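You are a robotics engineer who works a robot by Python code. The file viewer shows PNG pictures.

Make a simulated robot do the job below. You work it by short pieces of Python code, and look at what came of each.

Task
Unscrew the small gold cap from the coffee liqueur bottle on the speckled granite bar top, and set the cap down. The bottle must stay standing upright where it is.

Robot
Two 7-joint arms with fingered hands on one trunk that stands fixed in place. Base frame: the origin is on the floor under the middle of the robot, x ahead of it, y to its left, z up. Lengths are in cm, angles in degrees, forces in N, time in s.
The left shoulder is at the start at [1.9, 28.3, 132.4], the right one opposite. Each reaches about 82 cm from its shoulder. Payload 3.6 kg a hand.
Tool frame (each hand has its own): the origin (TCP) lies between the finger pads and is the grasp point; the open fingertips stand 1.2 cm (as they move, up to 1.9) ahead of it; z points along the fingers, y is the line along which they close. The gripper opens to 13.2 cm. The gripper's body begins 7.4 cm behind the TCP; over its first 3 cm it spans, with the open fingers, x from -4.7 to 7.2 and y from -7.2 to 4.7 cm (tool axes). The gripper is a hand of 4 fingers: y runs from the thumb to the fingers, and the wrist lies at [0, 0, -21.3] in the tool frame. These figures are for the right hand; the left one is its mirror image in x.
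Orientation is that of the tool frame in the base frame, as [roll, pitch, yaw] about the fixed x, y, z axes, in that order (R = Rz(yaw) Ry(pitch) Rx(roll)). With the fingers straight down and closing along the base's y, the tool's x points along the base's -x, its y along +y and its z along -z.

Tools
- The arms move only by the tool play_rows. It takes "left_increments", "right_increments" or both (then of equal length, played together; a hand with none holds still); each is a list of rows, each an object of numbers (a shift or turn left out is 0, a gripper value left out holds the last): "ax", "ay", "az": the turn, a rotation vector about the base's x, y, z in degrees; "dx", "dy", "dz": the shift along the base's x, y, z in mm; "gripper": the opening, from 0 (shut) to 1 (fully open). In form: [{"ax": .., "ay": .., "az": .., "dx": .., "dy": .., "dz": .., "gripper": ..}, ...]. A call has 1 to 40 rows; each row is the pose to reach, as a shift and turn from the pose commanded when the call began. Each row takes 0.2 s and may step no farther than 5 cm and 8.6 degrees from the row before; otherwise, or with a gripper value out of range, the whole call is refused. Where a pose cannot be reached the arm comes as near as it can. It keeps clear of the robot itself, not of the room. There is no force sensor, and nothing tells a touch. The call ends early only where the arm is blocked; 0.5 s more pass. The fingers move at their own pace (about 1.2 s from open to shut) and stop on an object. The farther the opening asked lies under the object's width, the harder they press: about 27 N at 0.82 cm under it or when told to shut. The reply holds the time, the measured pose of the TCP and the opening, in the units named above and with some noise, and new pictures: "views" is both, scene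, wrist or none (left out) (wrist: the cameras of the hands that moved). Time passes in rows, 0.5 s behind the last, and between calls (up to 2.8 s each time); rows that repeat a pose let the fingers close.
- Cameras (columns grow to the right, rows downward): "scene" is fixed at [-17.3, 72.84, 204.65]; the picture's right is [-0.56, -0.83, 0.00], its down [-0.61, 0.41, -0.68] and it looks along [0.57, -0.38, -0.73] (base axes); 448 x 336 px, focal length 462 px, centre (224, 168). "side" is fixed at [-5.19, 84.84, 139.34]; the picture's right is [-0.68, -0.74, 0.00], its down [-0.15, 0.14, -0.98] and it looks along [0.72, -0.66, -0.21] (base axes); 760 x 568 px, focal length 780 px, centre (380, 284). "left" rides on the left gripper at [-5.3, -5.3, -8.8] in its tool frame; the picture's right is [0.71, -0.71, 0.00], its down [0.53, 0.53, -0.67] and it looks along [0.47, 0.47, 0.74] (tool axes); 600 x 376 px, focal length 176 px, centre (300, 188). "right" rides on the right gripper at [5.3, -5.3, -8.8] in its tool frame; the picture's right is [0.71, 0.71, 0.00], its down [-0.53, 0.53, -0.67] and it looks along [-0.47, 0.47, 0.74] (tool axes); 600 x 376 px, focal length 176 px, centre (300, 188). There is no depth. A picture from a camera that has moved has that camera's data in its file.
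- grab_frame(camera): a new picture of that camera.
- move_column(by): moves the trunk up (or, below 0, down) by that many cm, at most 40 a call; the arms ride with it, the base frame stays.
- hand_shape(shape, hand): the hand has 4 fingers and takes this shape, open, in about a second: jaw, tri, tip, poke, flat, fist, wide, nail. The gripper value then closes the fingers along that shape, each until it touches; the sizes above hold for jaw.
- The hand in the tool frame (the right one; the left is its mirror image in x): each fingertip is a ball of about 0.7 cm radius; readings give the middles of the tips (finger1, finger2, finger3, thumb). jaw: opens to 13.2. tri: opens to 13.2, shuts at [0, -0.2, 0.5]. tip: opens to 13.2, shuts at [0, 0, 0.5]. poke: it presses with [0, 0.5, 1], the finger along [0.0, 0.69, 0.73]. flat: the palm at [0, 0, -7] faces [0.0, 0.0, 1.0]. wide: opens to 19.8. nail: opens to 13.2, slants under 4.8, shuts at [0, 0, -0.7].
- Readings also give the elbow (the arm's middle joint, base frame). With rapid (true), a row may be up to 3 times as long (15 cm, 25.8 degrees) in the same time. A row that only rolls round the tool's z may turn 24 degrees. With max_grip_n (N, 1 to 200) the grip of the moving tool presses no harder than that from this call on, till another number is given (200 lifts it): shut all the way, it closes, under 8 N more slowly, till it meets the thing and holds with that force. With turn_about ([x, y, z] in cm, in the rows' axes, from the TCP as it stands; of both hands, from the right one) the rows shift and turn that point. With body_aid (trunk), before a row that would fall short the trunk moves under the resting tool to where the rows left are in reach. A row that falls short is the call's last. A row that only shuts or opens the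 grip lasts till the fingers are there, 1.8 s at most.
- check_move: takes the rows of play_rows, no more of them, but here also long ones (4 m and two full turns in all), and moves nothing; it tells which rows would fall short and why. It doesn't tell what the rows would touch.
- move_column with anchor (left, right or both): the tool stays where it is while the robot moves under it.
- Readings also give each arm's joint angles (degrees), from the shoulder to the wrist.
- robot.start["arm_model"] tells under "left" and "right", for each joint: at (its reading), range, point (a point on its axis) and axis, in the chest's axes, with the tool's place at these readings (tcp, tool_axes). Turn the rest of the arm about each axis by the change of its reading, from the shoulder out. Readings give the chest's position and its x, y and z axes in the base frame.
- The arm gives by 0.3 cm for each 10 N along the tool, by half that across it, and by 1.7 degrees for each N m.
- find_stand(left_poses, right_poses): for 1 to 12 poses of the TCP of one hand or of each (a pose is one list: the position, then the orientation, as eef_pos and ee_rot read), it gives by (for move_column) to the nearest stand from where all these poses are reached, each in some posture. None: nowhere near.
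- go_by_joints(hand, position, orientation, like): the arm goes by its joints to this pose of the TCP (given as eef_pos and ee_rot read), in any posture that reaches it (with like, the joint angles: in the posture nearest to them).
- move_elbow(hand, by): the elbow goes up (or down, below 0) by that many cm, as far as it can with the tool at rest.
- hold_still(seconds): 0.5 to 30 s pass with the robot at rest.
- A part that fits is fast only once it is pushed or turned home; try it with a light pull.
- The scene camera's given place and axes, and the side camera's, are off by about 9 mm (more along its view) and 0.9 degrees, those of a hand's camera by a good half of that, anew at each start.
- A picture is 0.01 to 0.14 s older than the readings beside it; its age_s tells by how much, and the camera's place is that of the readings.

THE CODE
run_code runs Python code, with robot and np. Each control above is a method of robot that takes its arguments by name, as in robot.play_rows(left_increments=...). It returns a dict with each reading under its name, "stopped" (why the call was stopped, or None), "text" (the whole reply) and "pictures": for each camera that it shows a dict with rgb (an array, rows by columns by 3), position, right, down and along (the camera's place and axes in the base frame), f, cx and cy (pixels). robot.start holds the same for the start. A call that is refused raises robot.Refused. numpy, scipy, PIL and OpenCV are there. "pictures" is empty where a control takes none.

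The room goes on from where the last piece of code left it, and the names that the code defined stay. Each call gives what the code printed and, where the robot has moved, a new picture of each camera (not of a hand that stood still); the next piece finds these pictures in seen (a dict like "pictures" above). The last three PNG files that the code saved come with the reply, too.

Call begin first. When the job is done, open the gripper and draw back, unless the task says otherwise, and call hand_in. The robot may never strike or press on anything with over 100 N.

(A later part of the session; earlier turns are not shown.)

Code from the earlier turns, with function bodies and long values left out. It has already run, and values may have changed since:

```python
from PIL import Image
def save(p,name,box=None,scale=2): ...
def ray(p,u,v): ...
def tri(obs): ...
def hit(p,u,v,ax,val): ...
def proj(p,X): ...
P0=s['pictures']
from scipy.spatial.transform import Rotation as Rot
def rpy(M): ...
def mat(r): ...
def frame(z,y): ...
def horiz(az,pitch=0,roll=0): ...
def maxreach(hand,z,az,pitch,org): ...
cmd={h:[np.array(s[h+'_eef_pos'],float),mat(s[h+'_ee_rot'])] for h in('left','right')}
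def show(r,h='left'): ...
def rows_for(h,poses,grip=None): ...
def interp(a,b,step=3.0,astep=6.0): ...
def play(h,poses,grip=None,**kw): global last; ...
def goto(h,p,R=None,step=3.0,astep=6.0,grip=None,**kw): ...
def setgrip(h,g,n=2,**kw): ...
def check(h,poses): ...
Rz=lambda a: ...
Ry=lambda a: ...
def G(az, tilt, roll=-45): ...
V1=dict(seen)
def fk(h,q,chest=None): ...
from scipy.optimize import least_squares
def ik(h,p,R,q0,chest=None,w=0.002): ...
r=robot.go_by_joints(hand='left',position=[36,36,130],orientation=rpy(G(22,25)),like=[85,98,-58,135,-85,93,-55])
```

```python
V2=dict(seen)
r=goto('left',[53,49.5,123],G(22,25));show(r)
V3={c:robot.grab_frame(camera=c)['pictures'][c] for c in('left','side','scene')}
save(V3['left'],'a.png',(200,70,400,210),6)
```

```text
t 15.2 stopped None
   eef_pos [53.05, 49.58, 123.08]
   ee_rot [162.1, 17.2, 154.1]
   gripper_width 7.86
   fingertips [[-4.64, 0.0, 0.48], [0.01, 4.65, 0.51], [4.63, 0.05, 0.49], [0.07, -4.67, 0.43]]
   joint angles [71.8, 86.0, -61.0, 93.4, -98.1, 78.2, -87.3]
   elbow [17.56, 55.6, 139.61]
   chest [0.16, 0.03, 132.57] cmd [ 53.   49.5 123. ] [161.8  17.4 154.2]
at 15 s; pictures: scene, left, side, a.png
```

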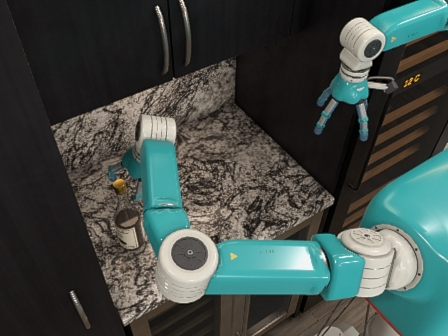

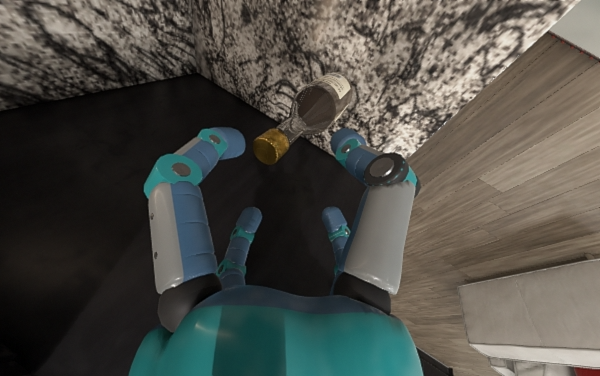

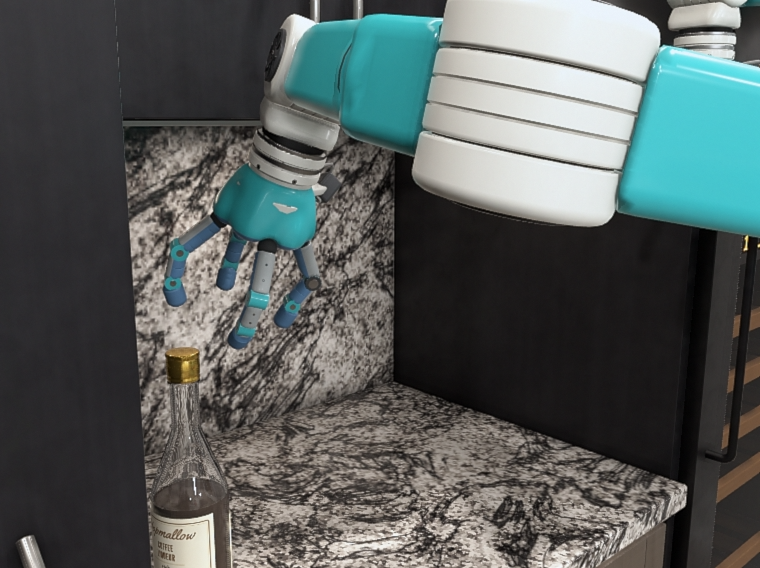

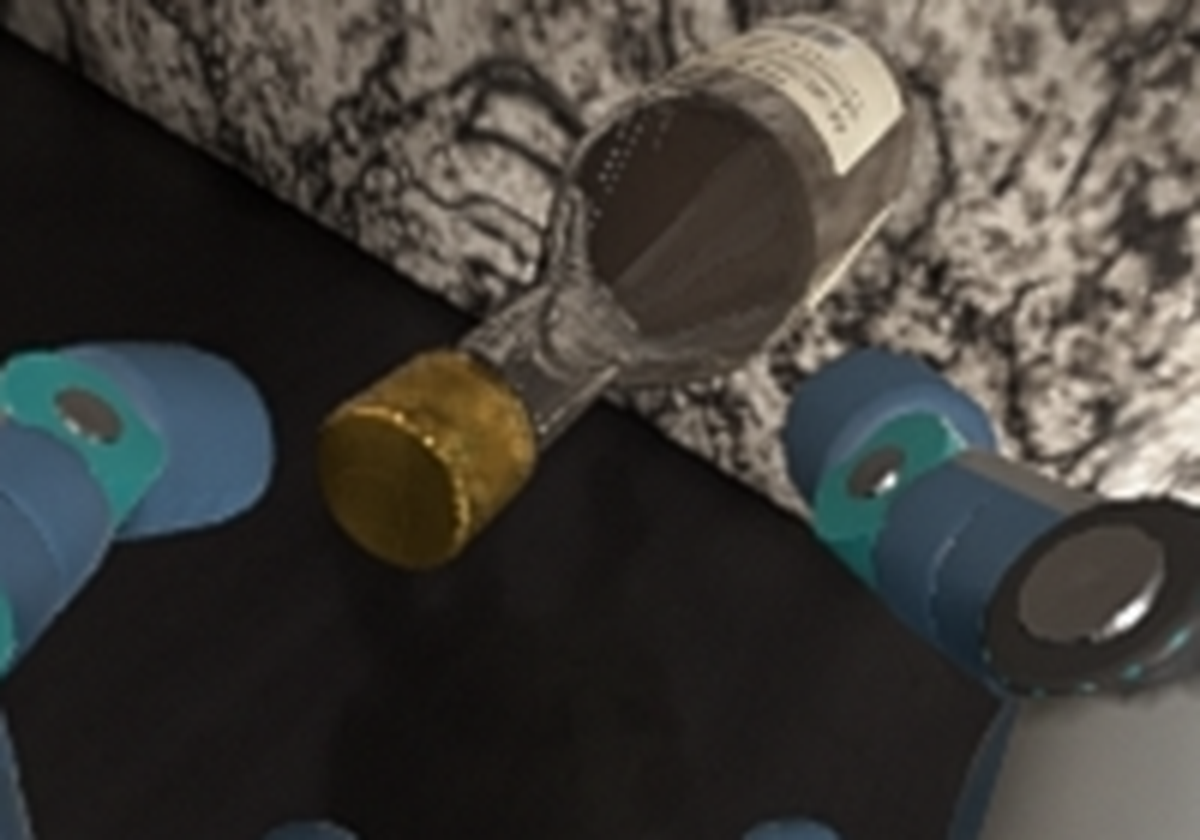

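```python
print('upper corner',hit(V2['left'],75,241,1,65.5),hit(V2['left'],75,241,2,139.5))
r=goto('left',[55,50,123],G(22,25,45),astep=8);show(r)
V4={c:robot.grab_frame(camera=c)['pictures'][c] for c in('left','side','scene')};r_v4=r
r=goto('left',[56,50,123],G(22,25,135),astep=8);show(r)
V5={c:robot.grab_frame(camera=c)['pictures'][c] for c in('left','side','scene')};r_v5=r
save(V4['left'],'a.png',None,2)
save(V5['left'],'b.png',None,2)
```

```text
upper corner [ 62.17  65.5  139.25] [ 66.97  72.23 139.5 ]
t 18.0 stopped None
   eef_pos [55.12, 50.06, 122.93]
   ee_rot [-161.9, 17.4, -110.1]
   gripper_width 7.86
   fingertips [[-4.64, 0.0, 0.48], [0.01, 4.65, 0.51], [4.63, 0.05, 0.49], [0.07, -4.67, 0.43]]
   joint angles [70.7, 81.8, -58.3, 87.4, -100.3, 79.5, 0.0]
   elbow [19.28, 54.78, 138.21]
   chest [0.21, -0.06, 132.63] cmd [ 55.  50. 123.] [-161.8   17.4 -110.2]
t 20.9 stopped None
   eef_pos [56.02, 49.99, 122.97]
   ee_rot [-161.7, -17.2, -25.8]
   gripper_width 7.86
   fingertips [[-4.64, 0.0, 0.48], [0.01, 4.65, 0.51], [4.63, 0.05, 0.49], [0.07, -4.67, 0.43]]
   joint angles [71.0, 79.6, -56.9, 84.5, -101.3, 80.9, 88.7]
   elbow [20.5, 54.17, 137.57]
   chest [0.14, 0.05, 132.1] cmd [ 56.  50. 123.] [-161.8  -17.4  -25.8]
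at 21 s; pictures: scene, left, side, a.png, b.png
```

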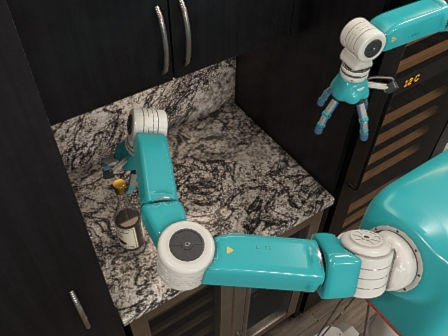

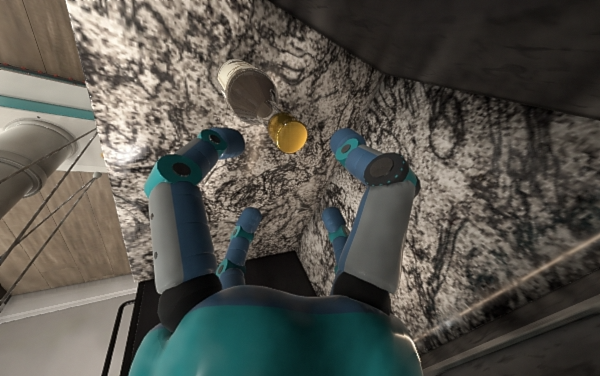

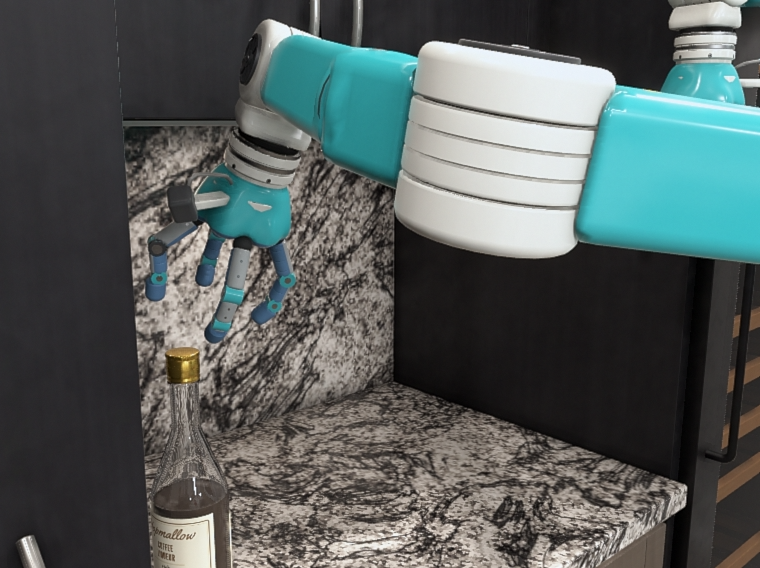

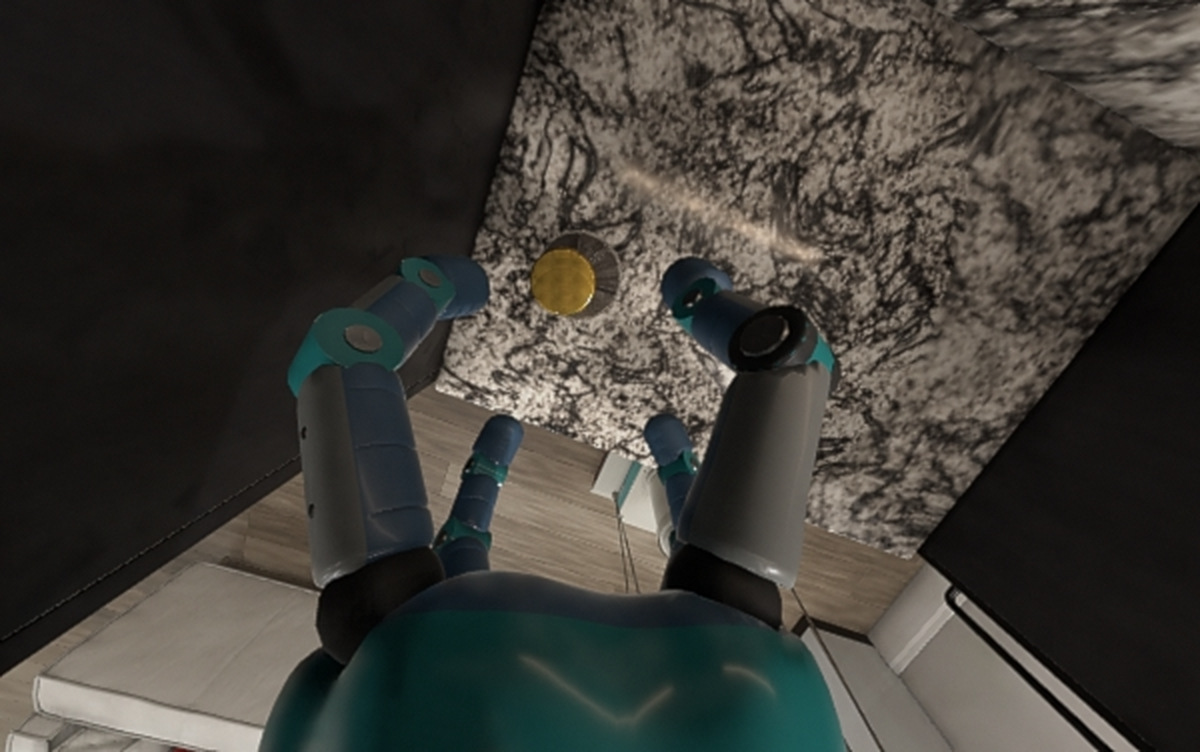

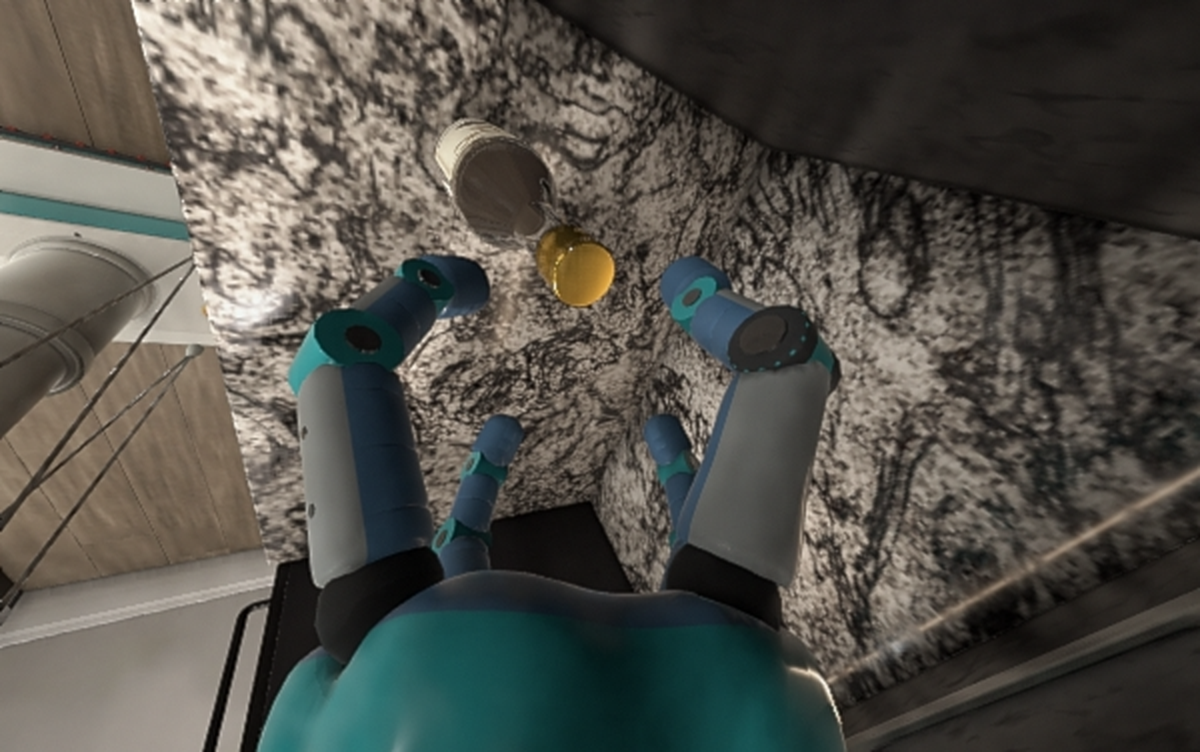

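```python
import cv2
views=[P0['left'],V1['left'],V2['left'],V3['left'],V4['left'],V5['left']]
def camR(p): 
    M=np.column_stack([p['right'],p['down'],p['along']]);U,_,Vt=np.linalg.svd(M);return U@Vt
def corr(p,x):
    M=camR(p);q=dict(p);q['position']=np.array(p['position'])+M@x[:3];M2=M@Rot.from_rotvec(np.radians(x[3:6])).as_matrix()
    q['right'],q['down'],q['along']=M2.T;return q
def projN(p,X):
    d=(np.asarray(X,float)-np.array(p['position']))@camR(p)
    return np.stack([p['cx']+p['f']*d[...,0]/d[...,2],p['cy']+p['f']*d[...,1]/d[...,2]],-1)
def ortho(p,z,x0=38,x1=92,y0=0,y1=65,res=0.15):
    xs=np.arange(x0,x1,res);ys=np.arange(y0,y1,res);X,Y=np.meshgrid(xs,ys,indexing='ij')
    uv=projN(p,np.stack([X,Y,np.full_like(X,z)],-1)).astype(np.float32)
    return cv2.remap(p['rgb'],uv[...,0]-.5,uv[...,1]-.5,cv2.INTER_CUBIC),uv
O=[ortho(p,92.5) for p in views]
matches=[]
for i in range(len(views)):
  for j in range(i+1,len(views)):
    a=cv2.GaussianBlur(cv2.cvtColor(O[i][0],cv2.COLOR_RGB2GRAY),(0,0),1.2);b=cv2.GaussianBlur(cv2.cvtColor(O[j][0],cv2.COLOR_RGB2GRAY),(0,0),1.2);n=0
    for u in range(40,a.shape[0]-40,20):
      for v in range(40,a.shape[1]-40,20):
        t=a[u-18:u+19,v-18:v+19];w=b[u-36:u+37,v-36:v+37]
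        ca=O[i][0][u-18:u+19,v-18:v+19].astype(int);cb=O[j][0][u-18:u+19,v-18:v+19].astype(int)
        if t.std()<15 or (ca[...,2]-ca[...,0]).max()>12 or (cb[...,2]-cb[...,0]).max()>12 or (ca.sum(-1)==0).any() or (cb.sum(-1)==0).any(): continue
        c=cv2.matchTemplate(w,t,cv2.TM_CCOEFF_NORMED);_,m,_,l=cv2.minMaxLoc(c)
        if m>0.8 and 0<l[0]<36 and 0<l[1]<36:
            matches.append((i,j,O[i][1][u,v],O[j][1][u+l[1]-18,v+l[0]-18]));n+=1
    print(i,j,n,end='; ')
def hitN(p,uv,z):
    d=np.c_[(uv[:,0]-p['cx'])/p['f'],(uv[:,1]-p['cy'])/p['f'],np.ones(len(uv))]@camR(p).T;o=np.array(p['position'])
    return o+d*((z-o[2])/d[:,2])[:,None]
groups={}
for i,j,a,b in matches: groups.setdefault((i,j),[]).append(np.r_[a,b])
groups={k:np.array(v) for k,v in groups.items()}
capobs=[(3,200+394/6,70+487/6),(4,563/2,282/2),(5,583/2,273/2)]
def res(x):
    vs=[corr(corr(p,x[:6]),x[10+6*k:16+6*k]) for k,p in enumerate(views)];out=[]
    for (i,j),m in groups.items(): out.append((projN(vs[j],hitN(vs[i],m[:,:2],x[6]))-m[:,2:]).ravel()/0.7)
    for k,u,v in capobs: out.append((projN(vs[k],x[7:10])-[u,v])/0.4)
    out.append(x[:3]/0.4);out.append(x[3:6]/0.5);out.append((x[10:].reshape(-1,6)/[.06,.06,.06,.12,.12,.12]).ravel())
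    return np.concatenate(out)
x0=np.r_[np.zeros(6),92.5,59.5,52,118.4,np.zeros(36)]
o=least_squares(res,x0,loss='soft_l1');print('\n',np.round(o.x[:10],2),np.median(np.abs(o.fun)));XC=o.x[:6]
print(tri([(views[k],u,v) for k,u,v in capobs]),tri([(corr(views[k],XC),u,v) for k,u,v in capobs]))
```

```text
0 1 18; 0 2 23; 0 3 14; 0 4 13; 0 5 14; 1 2 56; 1 3 48; 1 4 31; 1 5 22; 2 3 45; 2 4 44; 2 5 18; 3 4 32; 3 5 16; 4 5 89; 
 [ 7.3000e-01 -4.6000e-01 -8.3000e-01  3.0000e-01  8.0000e-02  3.0000e-01
  9.2260e+01  5.7840e+01  5.2280e+01  1.1773e+02] 0.1895319770538403
(array([ 57.01,  52.11, 119.35]), [0.63, 0.35, 0.58]) (array([ 57.83,  52.28, 117.8 ]), [0.11, 0.11, 0.1])
at 21 s; pictures: none, as the robot has not moved
```

```python
from PIL import ImageDraw
np.set_printoptions(suppress=True,precision=2,linewidth=150)
def tipsW(r,h='left'): return np.array(r[h+'_eef_pos'])+np.array(r[h+'_fingertips'])@mat(r[h+'_ee_rot']).T
def circ(c,rad,n=40): a=np.linspace(0,2*np.pi,n);return np.array(c)+rad*np.c_[np.cos(a),np.sin(a),0*a]
def overlay(p,box,scale,curves=(),balls=()):
    im=Image.fromarray(p['rgb']).crop(box);im=im.resize((im.width*scale,im.height*scale),Image.LANCZOS);d=ImageDraw.Draw(im)
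    for c in curves:
        uv=(projN(p,c)-box[:2])*scale;d.line([tuple(x) for x in uv],fill=(255,0,0),width=1)
    for b in balls:
        uv=(projN(p,b)-box[:2])*scale;rr=0.7*p['f']/((b-p['position'])@np.array(p['along']))*scale
        d.ellipse([uv[0]-rr,uv[1]-rr,uv[0]+rr,uv[1]+rr],outline=(0,255,0))
    return im
cap=np.array([57.84,52.28,117.75])
cur=[circ(cap,1.55),circ(cap-[0,0,2.7],1.55),circ([cap[0],cap[1],92.3],3.6)]
overlay(corr(V5['left'],XC),(190,50,390,240),5,cur,tipsW(r_v5)).save('a.png')
overlay(V5['side'],(120,240,320,400),5,cur,tipsW(r_v5)).save('b.png')
overlay(corr(V3['left'],XC),(200,60,400,200),5,cur).save('c.png')
```

```text
at 21 s; pictures: a.png, b.png, c.png
```

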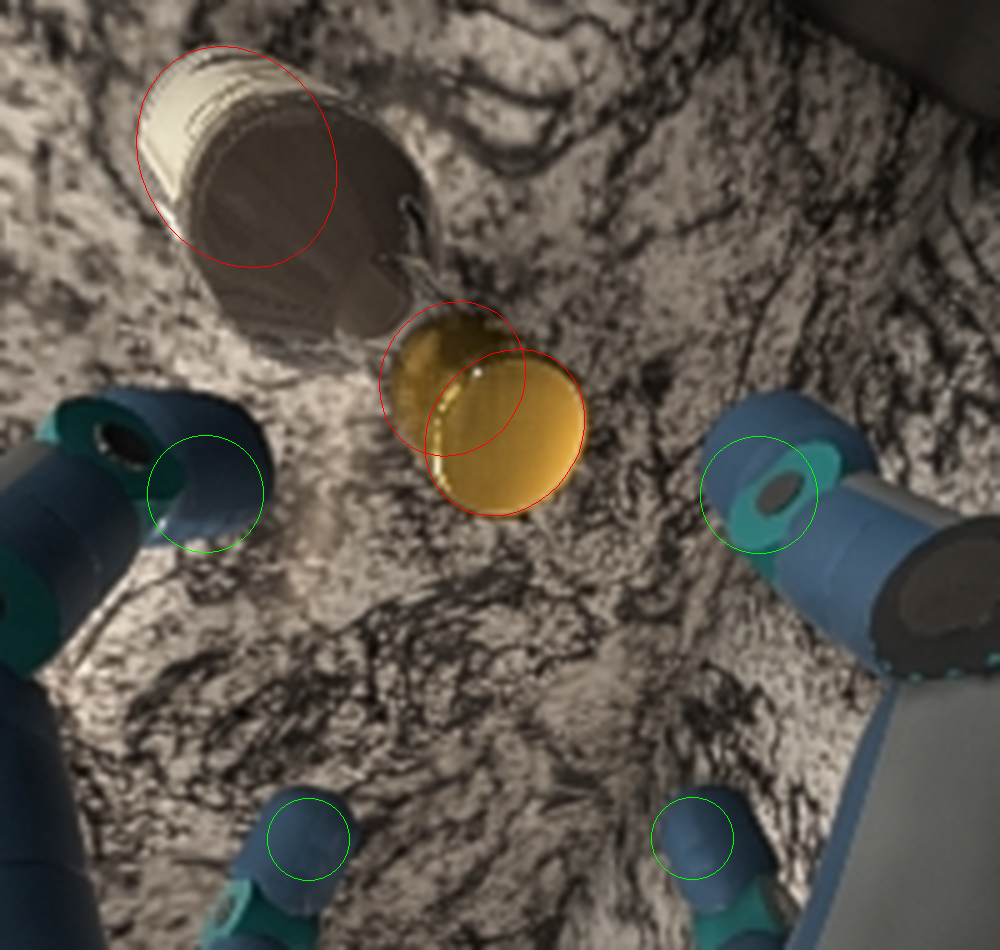

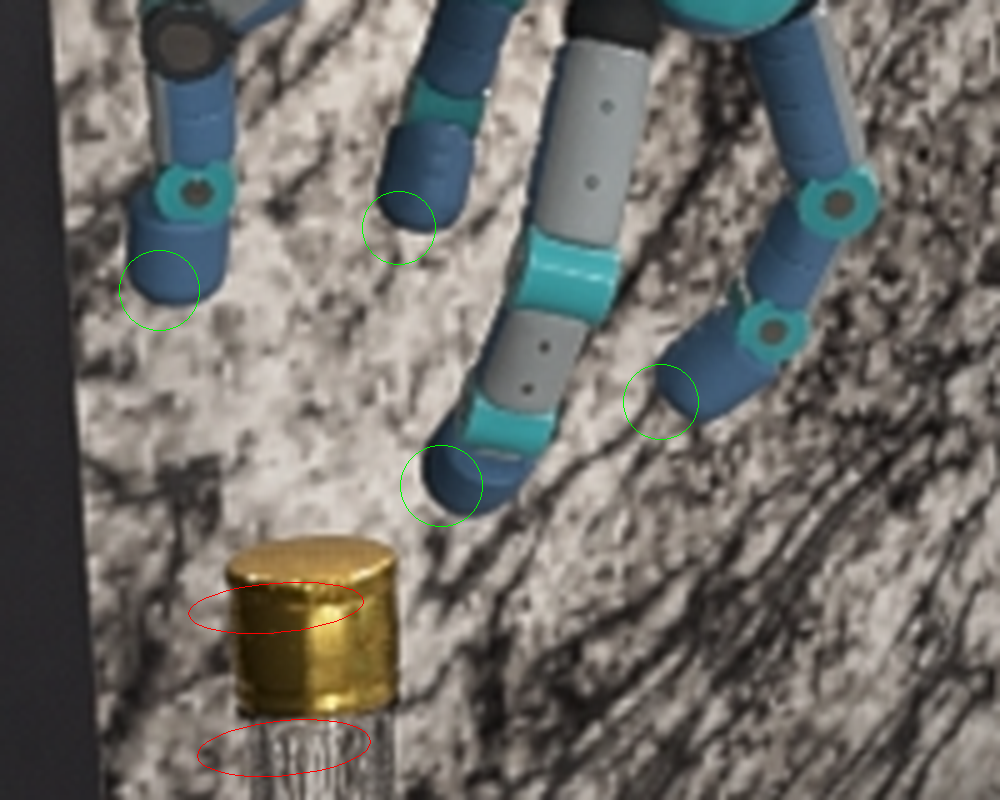

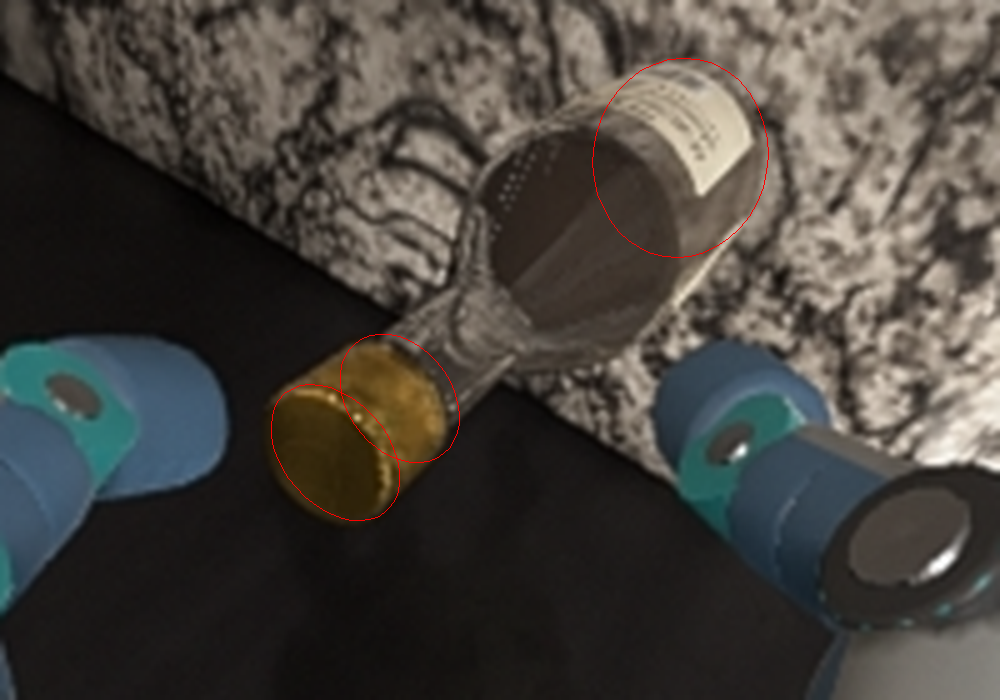

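```python
print('upper corner',hit(corr(V2['left'],XC),75,241,1,65.5), 'wall',hit(corr(V4['left'],XC),218,193,2,92.3),hit(corr(V4['left'],XC),270,3,2,92.3))
r=goto('left',[55,50.5,123],G(22,22,45),astep=8)
r=goto('left',[55,51,123],G(15,20,-45),astep=8)
TILT=16
C=np.array([57.84,52.28,116.85])
def GP(az,c=None,dz=0,tilt=None):
    c=C if c is None else c
    R=G(az,TILT if tilt is None else tilt);return (c+[0,0,dz]-0.5*R[:,2],R)
print(check('left',[GP(a) for a in(0,-20,-30,0,30,50,60)]))
r=goto('left',*GP(-15,dz=3.5),step=1.5,astep=4,grip=0.5);show(r)
```

```text
upper corner [ 62.86  65.5  138.99] wall [38.07 64.89 92.3 ] [79.24 65.1  92.3 ]
every row is in reach
left fingertips at the last pose, as now bent (base frame): [[62.2, 53.4, 117.7], [56.6, 56.6, 117.7], [53.5, 51.2, 116.0], [59.1, 47.9, 116.0]]
t 28.8 stopped None
   eef_pos [57.91, 52.32, 120.9]
   ee_rot [168.5, 11.0, 118.8]
   gripper_width 6.6
   fingertips [[-3.98, -0.03, 0.55], [-0.04, 3.95, 0.59], [4.02, 0.01, 0.59], [-0.06, -3.92, 0.5]]
   joint angles [72.6, 72.2, -58.3, 59.2, -86.9, 83.4, -147.2]
   elbow [23.3, 52.36, 136.98]
   chest [0.04, -0.06, 132.67] cmd [ 57.71  52.32 120.83] [168.5  11.2 118.9]
at 29 s; pictures: scene, left, side
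```

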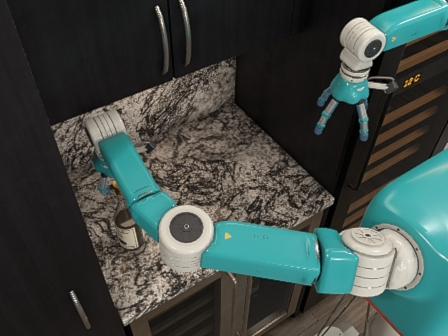

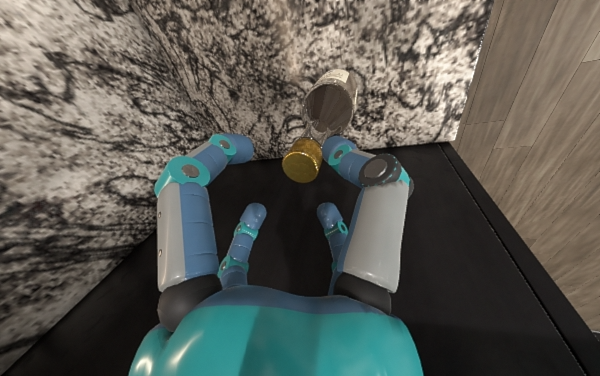

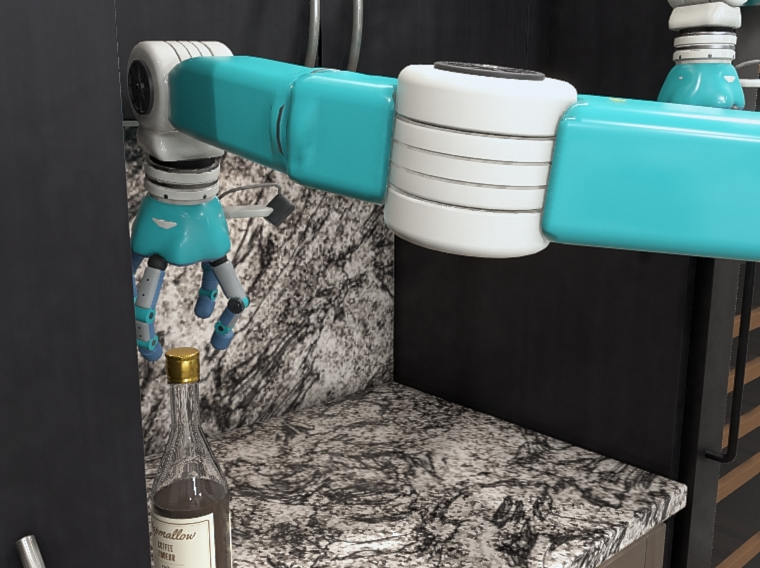

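```python
r=goto('left',*GP(-15),step=1.0)
r=setgrip('left',4.0/13.2,3);show(r)
def snap(): return {c:robot.grab_frame(camera=c)['pictures'][c] for c in('left','side')}
V6=snap();r_v6=r
cur=[circ(cap,1.5),circ(cap-[0,0,2.3],1.5)]
overlay(corr(V6['left'],XC),(220,60,380,240),5,cur,tipsW(r)).save('a.png')
overlay(V6['side'],(120,300,260,420),7).save('b.png')
print(tipsW(r))
```

```text
t 31.6 stopped None
   eef_pos [57.79, 52.48, 117.21]
   ee_rot [168.5, 11.0, 118.9]
   gripper_width 3.97
   fingertips [[-2.78, -0.08, 0.58], [0.02, 2.72, 0.4], [2.9, -0.02, 0.51], [-0.02, -2.75, 0.61]]
   joint angles [68.9, 71.7, -58.6, 60.3, -87.2, 79.4, -146.9]
   elbow [23.08, 52.55, 135.66]
   chest [0.01, -0.07, 132.67] cmd [ 57.71  52.32 117.33] [168.5  11.2 118.9]
[[ 59.2   50.01 117.17]
 [ 60.17  53.85 117.35]
 [ 56.53  54.93 116.16]
 [ 55.65  51.03 116.09]]
at 32 s; pictures: scene, left, side, a.png, b.png
```

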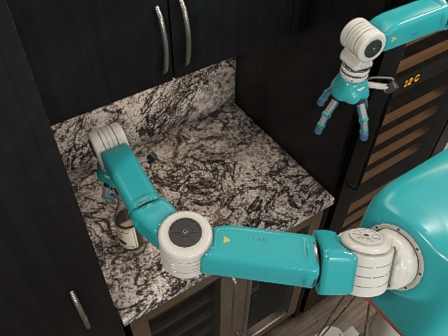

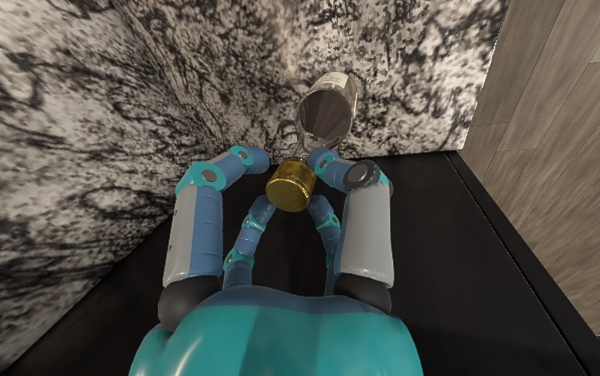

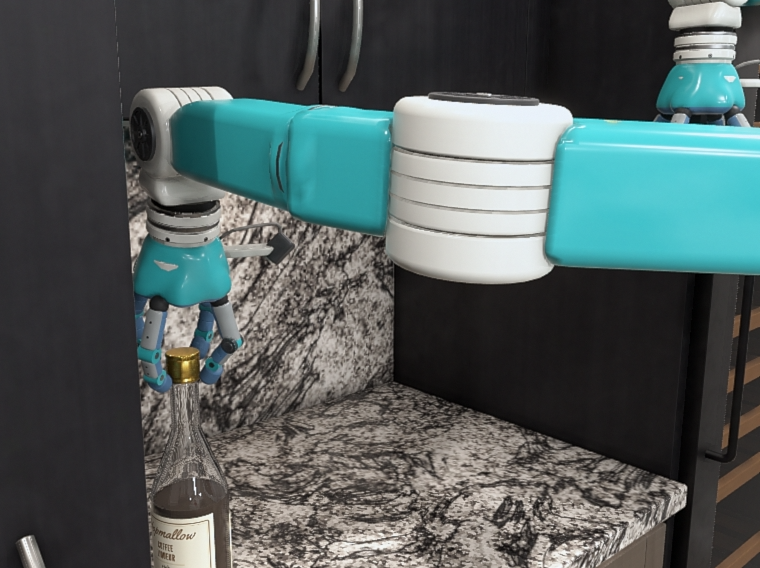

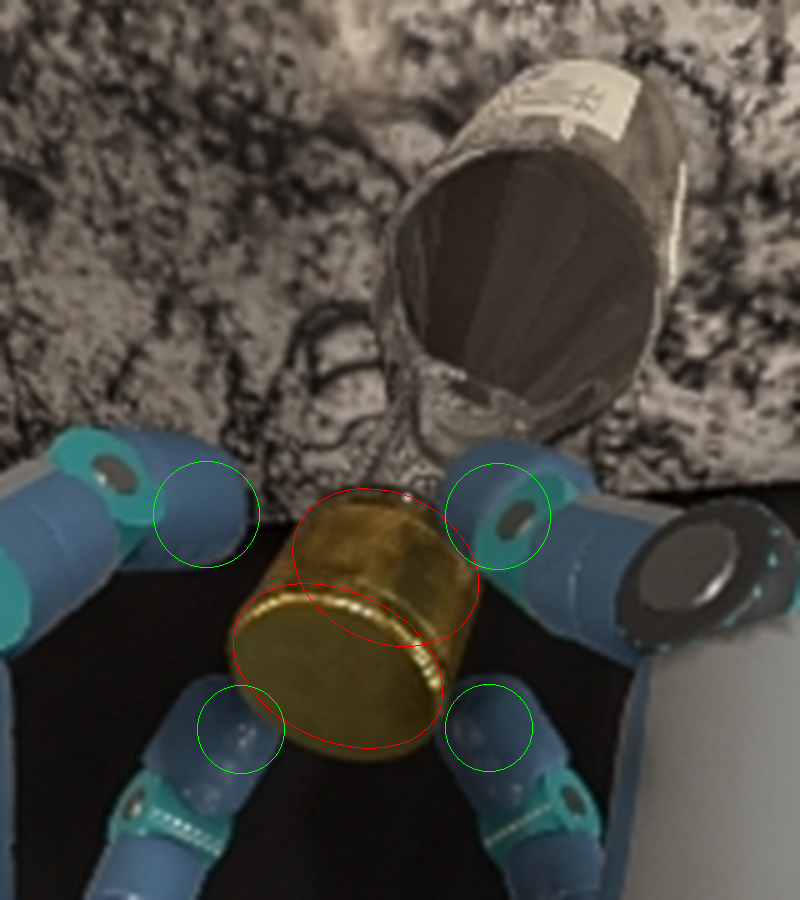

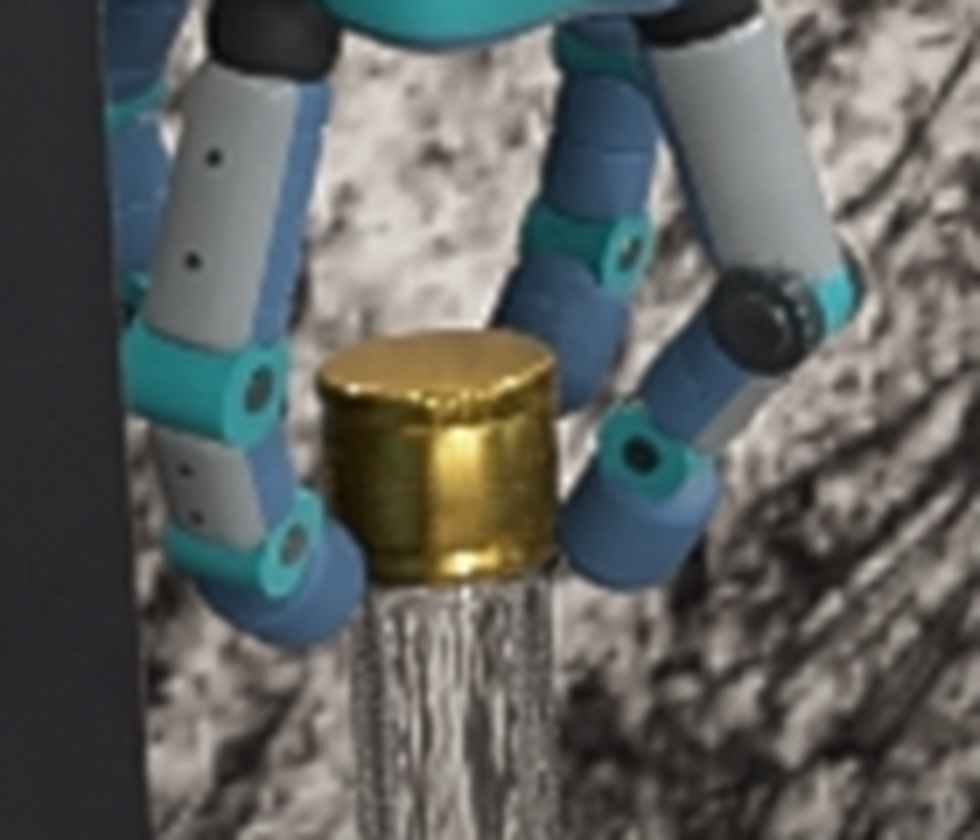

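```python
TILT=12
C=np.array([57.80,52.25,117.25])
print(check('left',[GP(a) for a in(-15,0,30,50)]))
r=goto('left',*GP(-15),step=0.3,astep=2)
r=setgrip('left',0,6,max_grip_n=3);show(r)
def avg(n=3):
    rs=[robot.hold_still(seconds=0.5) for i in range(n)]
    return np.mean([x['left_eef_pos'] for x in rs],0),np.mean([tipsW(x) for x in rs],0),rs[-1]
pe,tw,r=avg();print(pe,'\n',tw,tw.mean(0))
V7=snap()
overlay(corr(V7['left'],XC),(220,60,380,240),5).save('a.png')
overlay(V7['side'],(120,300,260,420),7).save('b.png')
```

```text
every row is in reach
left fingertips at the last pose, as now bent (base frame): [[60.6, 52.5, 117.6], [57.5, 54.9, 117.6], [55.0, 52.0, 116.8], [58.1, 49.6, 116.8]]
t 34.0 stopped None
   eef_pos [57.85, 52.39, 117.8]
   ee_rot [171.5, 8.4, 119.5]
   gripper_width 2.74
   fingertips [[-1.94, -0.02, 0.56], [0.02, 1.74, 0.48], [2.12, -0.01, 0.71], [-0.07, -2.33, 0.5]]
   joint angles [72.0, 68.8, -60.1, 55.2, -88.0, 84.3, -148.5]
   elbow [24.67, 51.65, 135.9]
   chest [0.02, -0.06, 132.67] cmd [ 57.7   52.28 117.74] [171.5   8.5 119.4]
[ 57.86  52.39 117.8 ] 
 [[ 58.9   50.68 117.53]
 [ 59.48  53.3  117.6 ]
 [ 56.96  54.17 116.79]
 [ 56.01  51.12 116.98]] [ 57.84  52.32 117.23]
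at 36 s; pictures: scene, left, side, a.png, b.png
```

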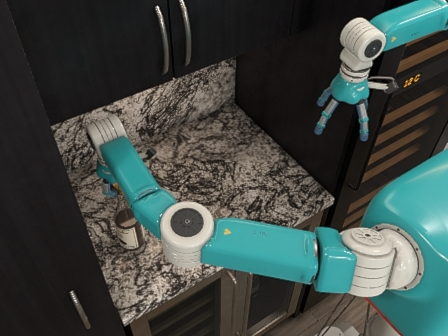

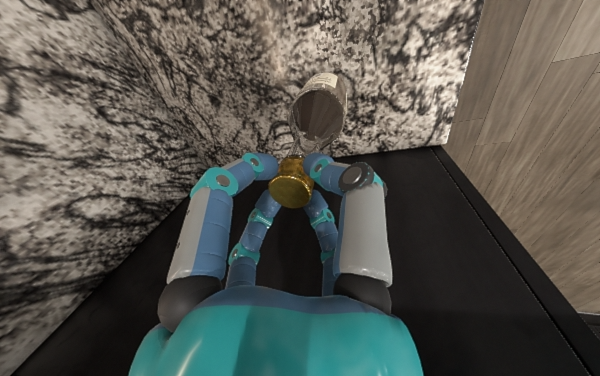

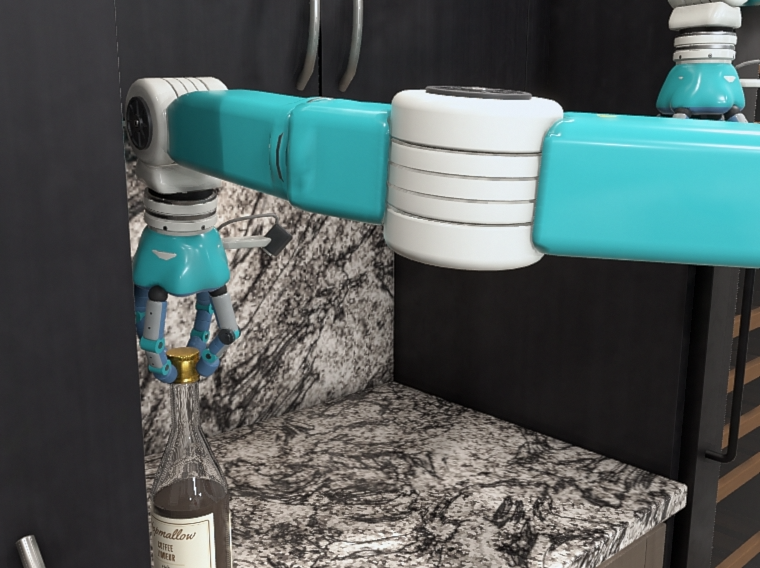

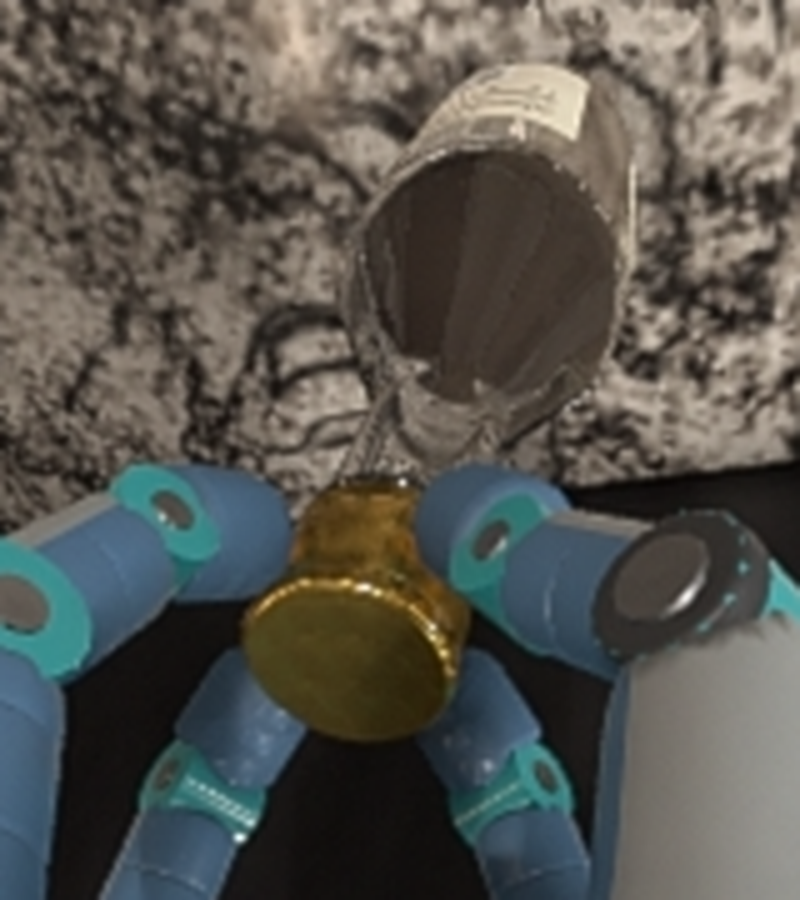

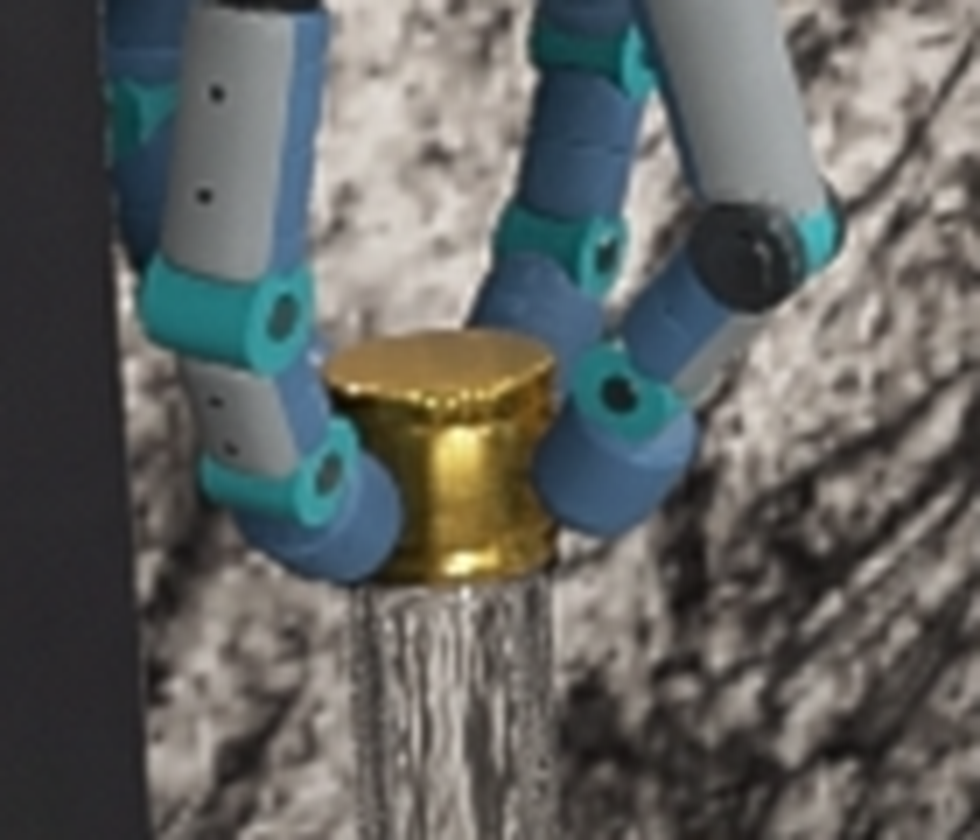

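```python
r=setgrip('left',4.0/13.2,3)
C=np.array([57.52,52.19,117.25])
r=goto('left',*GP(-15),step=0.2,astep=2)
r=setgrip('left',0,6,max_grip_n=3);show(r)
r=setgrip('left',0,6,max_grip_n=200);show(r)
pe0,tw,r=avg();print(pe0,'\n',tw,tw.mean(0))
V8=snap()
def strip(ps,box=(130,300,260,568),scale=3):
    ims=[overlay(p,box,scale) for p in ps];W=sum(i.width for i in ims);o=Image.new('RGB',(W,ims[0].height));x=0
    for i in ims:o.paste(i,(x,0));x+=i.width
    return o
strip([V6['side'],V8['side']],scale=4).save('a.png')
```

```text
t 39.7 stopped None
   eef_pos [57.49, 52.3, 117.65]
   ee_rot [171.5, 8.5, 119.5]
   gripper_width 2.58
   fingertips [[-2.11, -0.01, 0.6], [0.06, 2.13, 0.62], [2.19, -0.03, 0.46], [0.04, -2.0, 0.68]]
   joint angles [71.6, 69.5, -60.0, 56.5, -87.8, 84.1, -147.9]
   elbow [24.43, 51.46, 135.92]
   chest [0.03, -0.06, 132.67] cmd [ 57.42  52.22 117.74] [171.5   8.5 119.4]
t 41.8 stopped None
   eef_pos [57.47, 52.34, 117.72]
   ee_rot [171.6, 8.2, 119.3]
   gripper_width 2.65
   fingertips [[-1.93, -0.03, 0.54], [-0.02, 1.96, 0.59], [1.93, -0.02, 0.37], [0.05, -1.81, 0.51]]
   joint angles [71.5, 69.7, -60.0, 56.8, -87.8, 84.2, -147.8]
   elbow [24.14, 51.49, 135.91]
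   chest [0.06, -0.03, 132.67] cmd [ 57.42  52.22 117.74] [171.5   8.5 119.4]
[ 57.47  52.36 117.69] 
 [[ 58.44  50.67 117.48]
 [ 59.27  53.29 117.4 ]
 [ 56.59  53.99 117.05]
 [ 55.99  51.45 117.11]] [ 57.58  52.35 117.26]
at 43 s; pictures: scene, left, side, a.png
```

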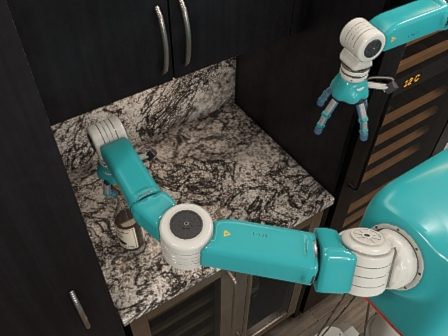

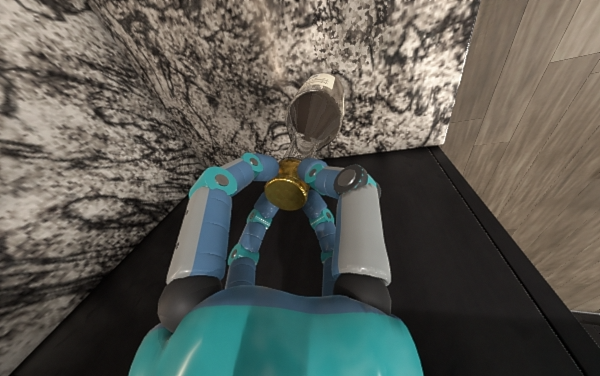

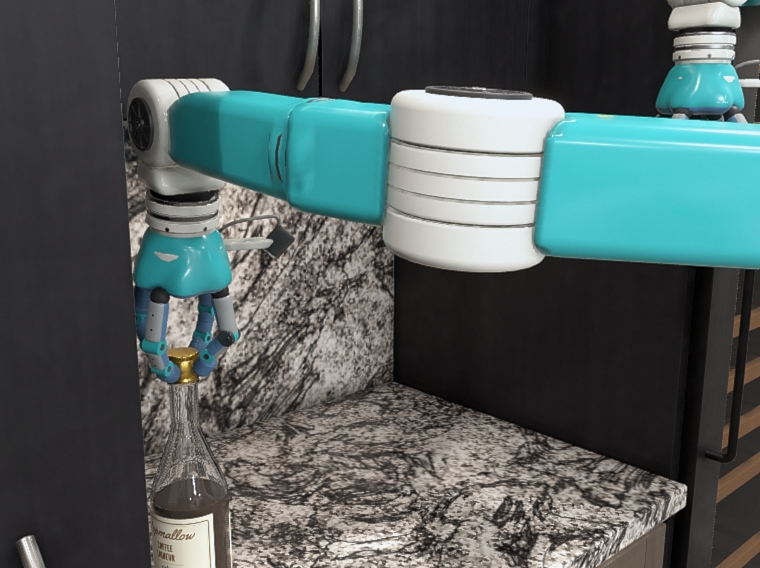

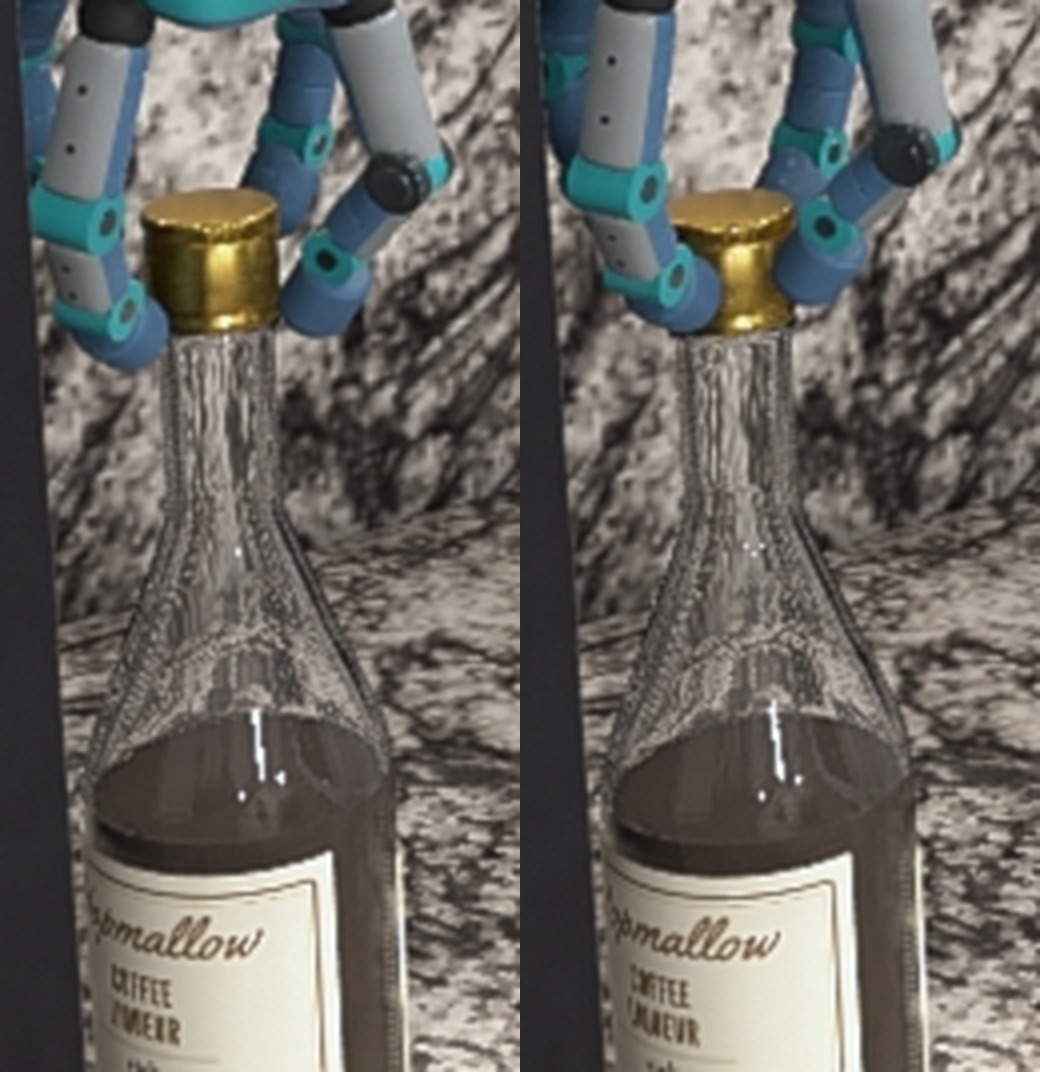

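```python
def PP(az,F,dz=0):
    p,R=GP(az,dz=dz);f=np.array([0,0,-F]);z=R[:,2];al=(f@z)*z
    return (p+0.03*al+0.015*(f-al),R)
S=[V8['side']]
for F in (15,30):
    r=goto('left',*PP(-15,F),step=0.15)
    pe,tw,r=avg(2);print(F,'cmd',cmd['left'][0],'meas',pe,'tips',tw.mean(0),r['left_fingertips'],r['left_ee_rot'],r['chest position'])
    S.append(snap()['side'])
strip(S,scale=3).save('a.png')
```

```text
15 cmd [ 57.46  52.21 117.3 ] meas [ 57.43  52.23 117.65] tips [ 57.58  52.24 117.21] [[-1.95, 0.0, 0.52], [-0.02, 1.96, 0.59], [1.93, -0.02, 0.37], [0.01, -1.68, 0.36]] [171.6, 8.4, 119.4] [0.14, -0.07, 132.65]
30 cmd [ 57.51  52.19 116.86] meas [ 57.47  52.26 117.58] tips [ 57.62  52.26 117.14] [[-1.95, 0.0, 0.52], [-0.02, 1.96, 0.59], [1.93, -0.02, 0.37], [0.01, -1.68, 0.36]] [171.3, 8.5, 119.6] [0.09, -0.1, 132.65]
at 48 s; pictures: scene, side, a.png
```

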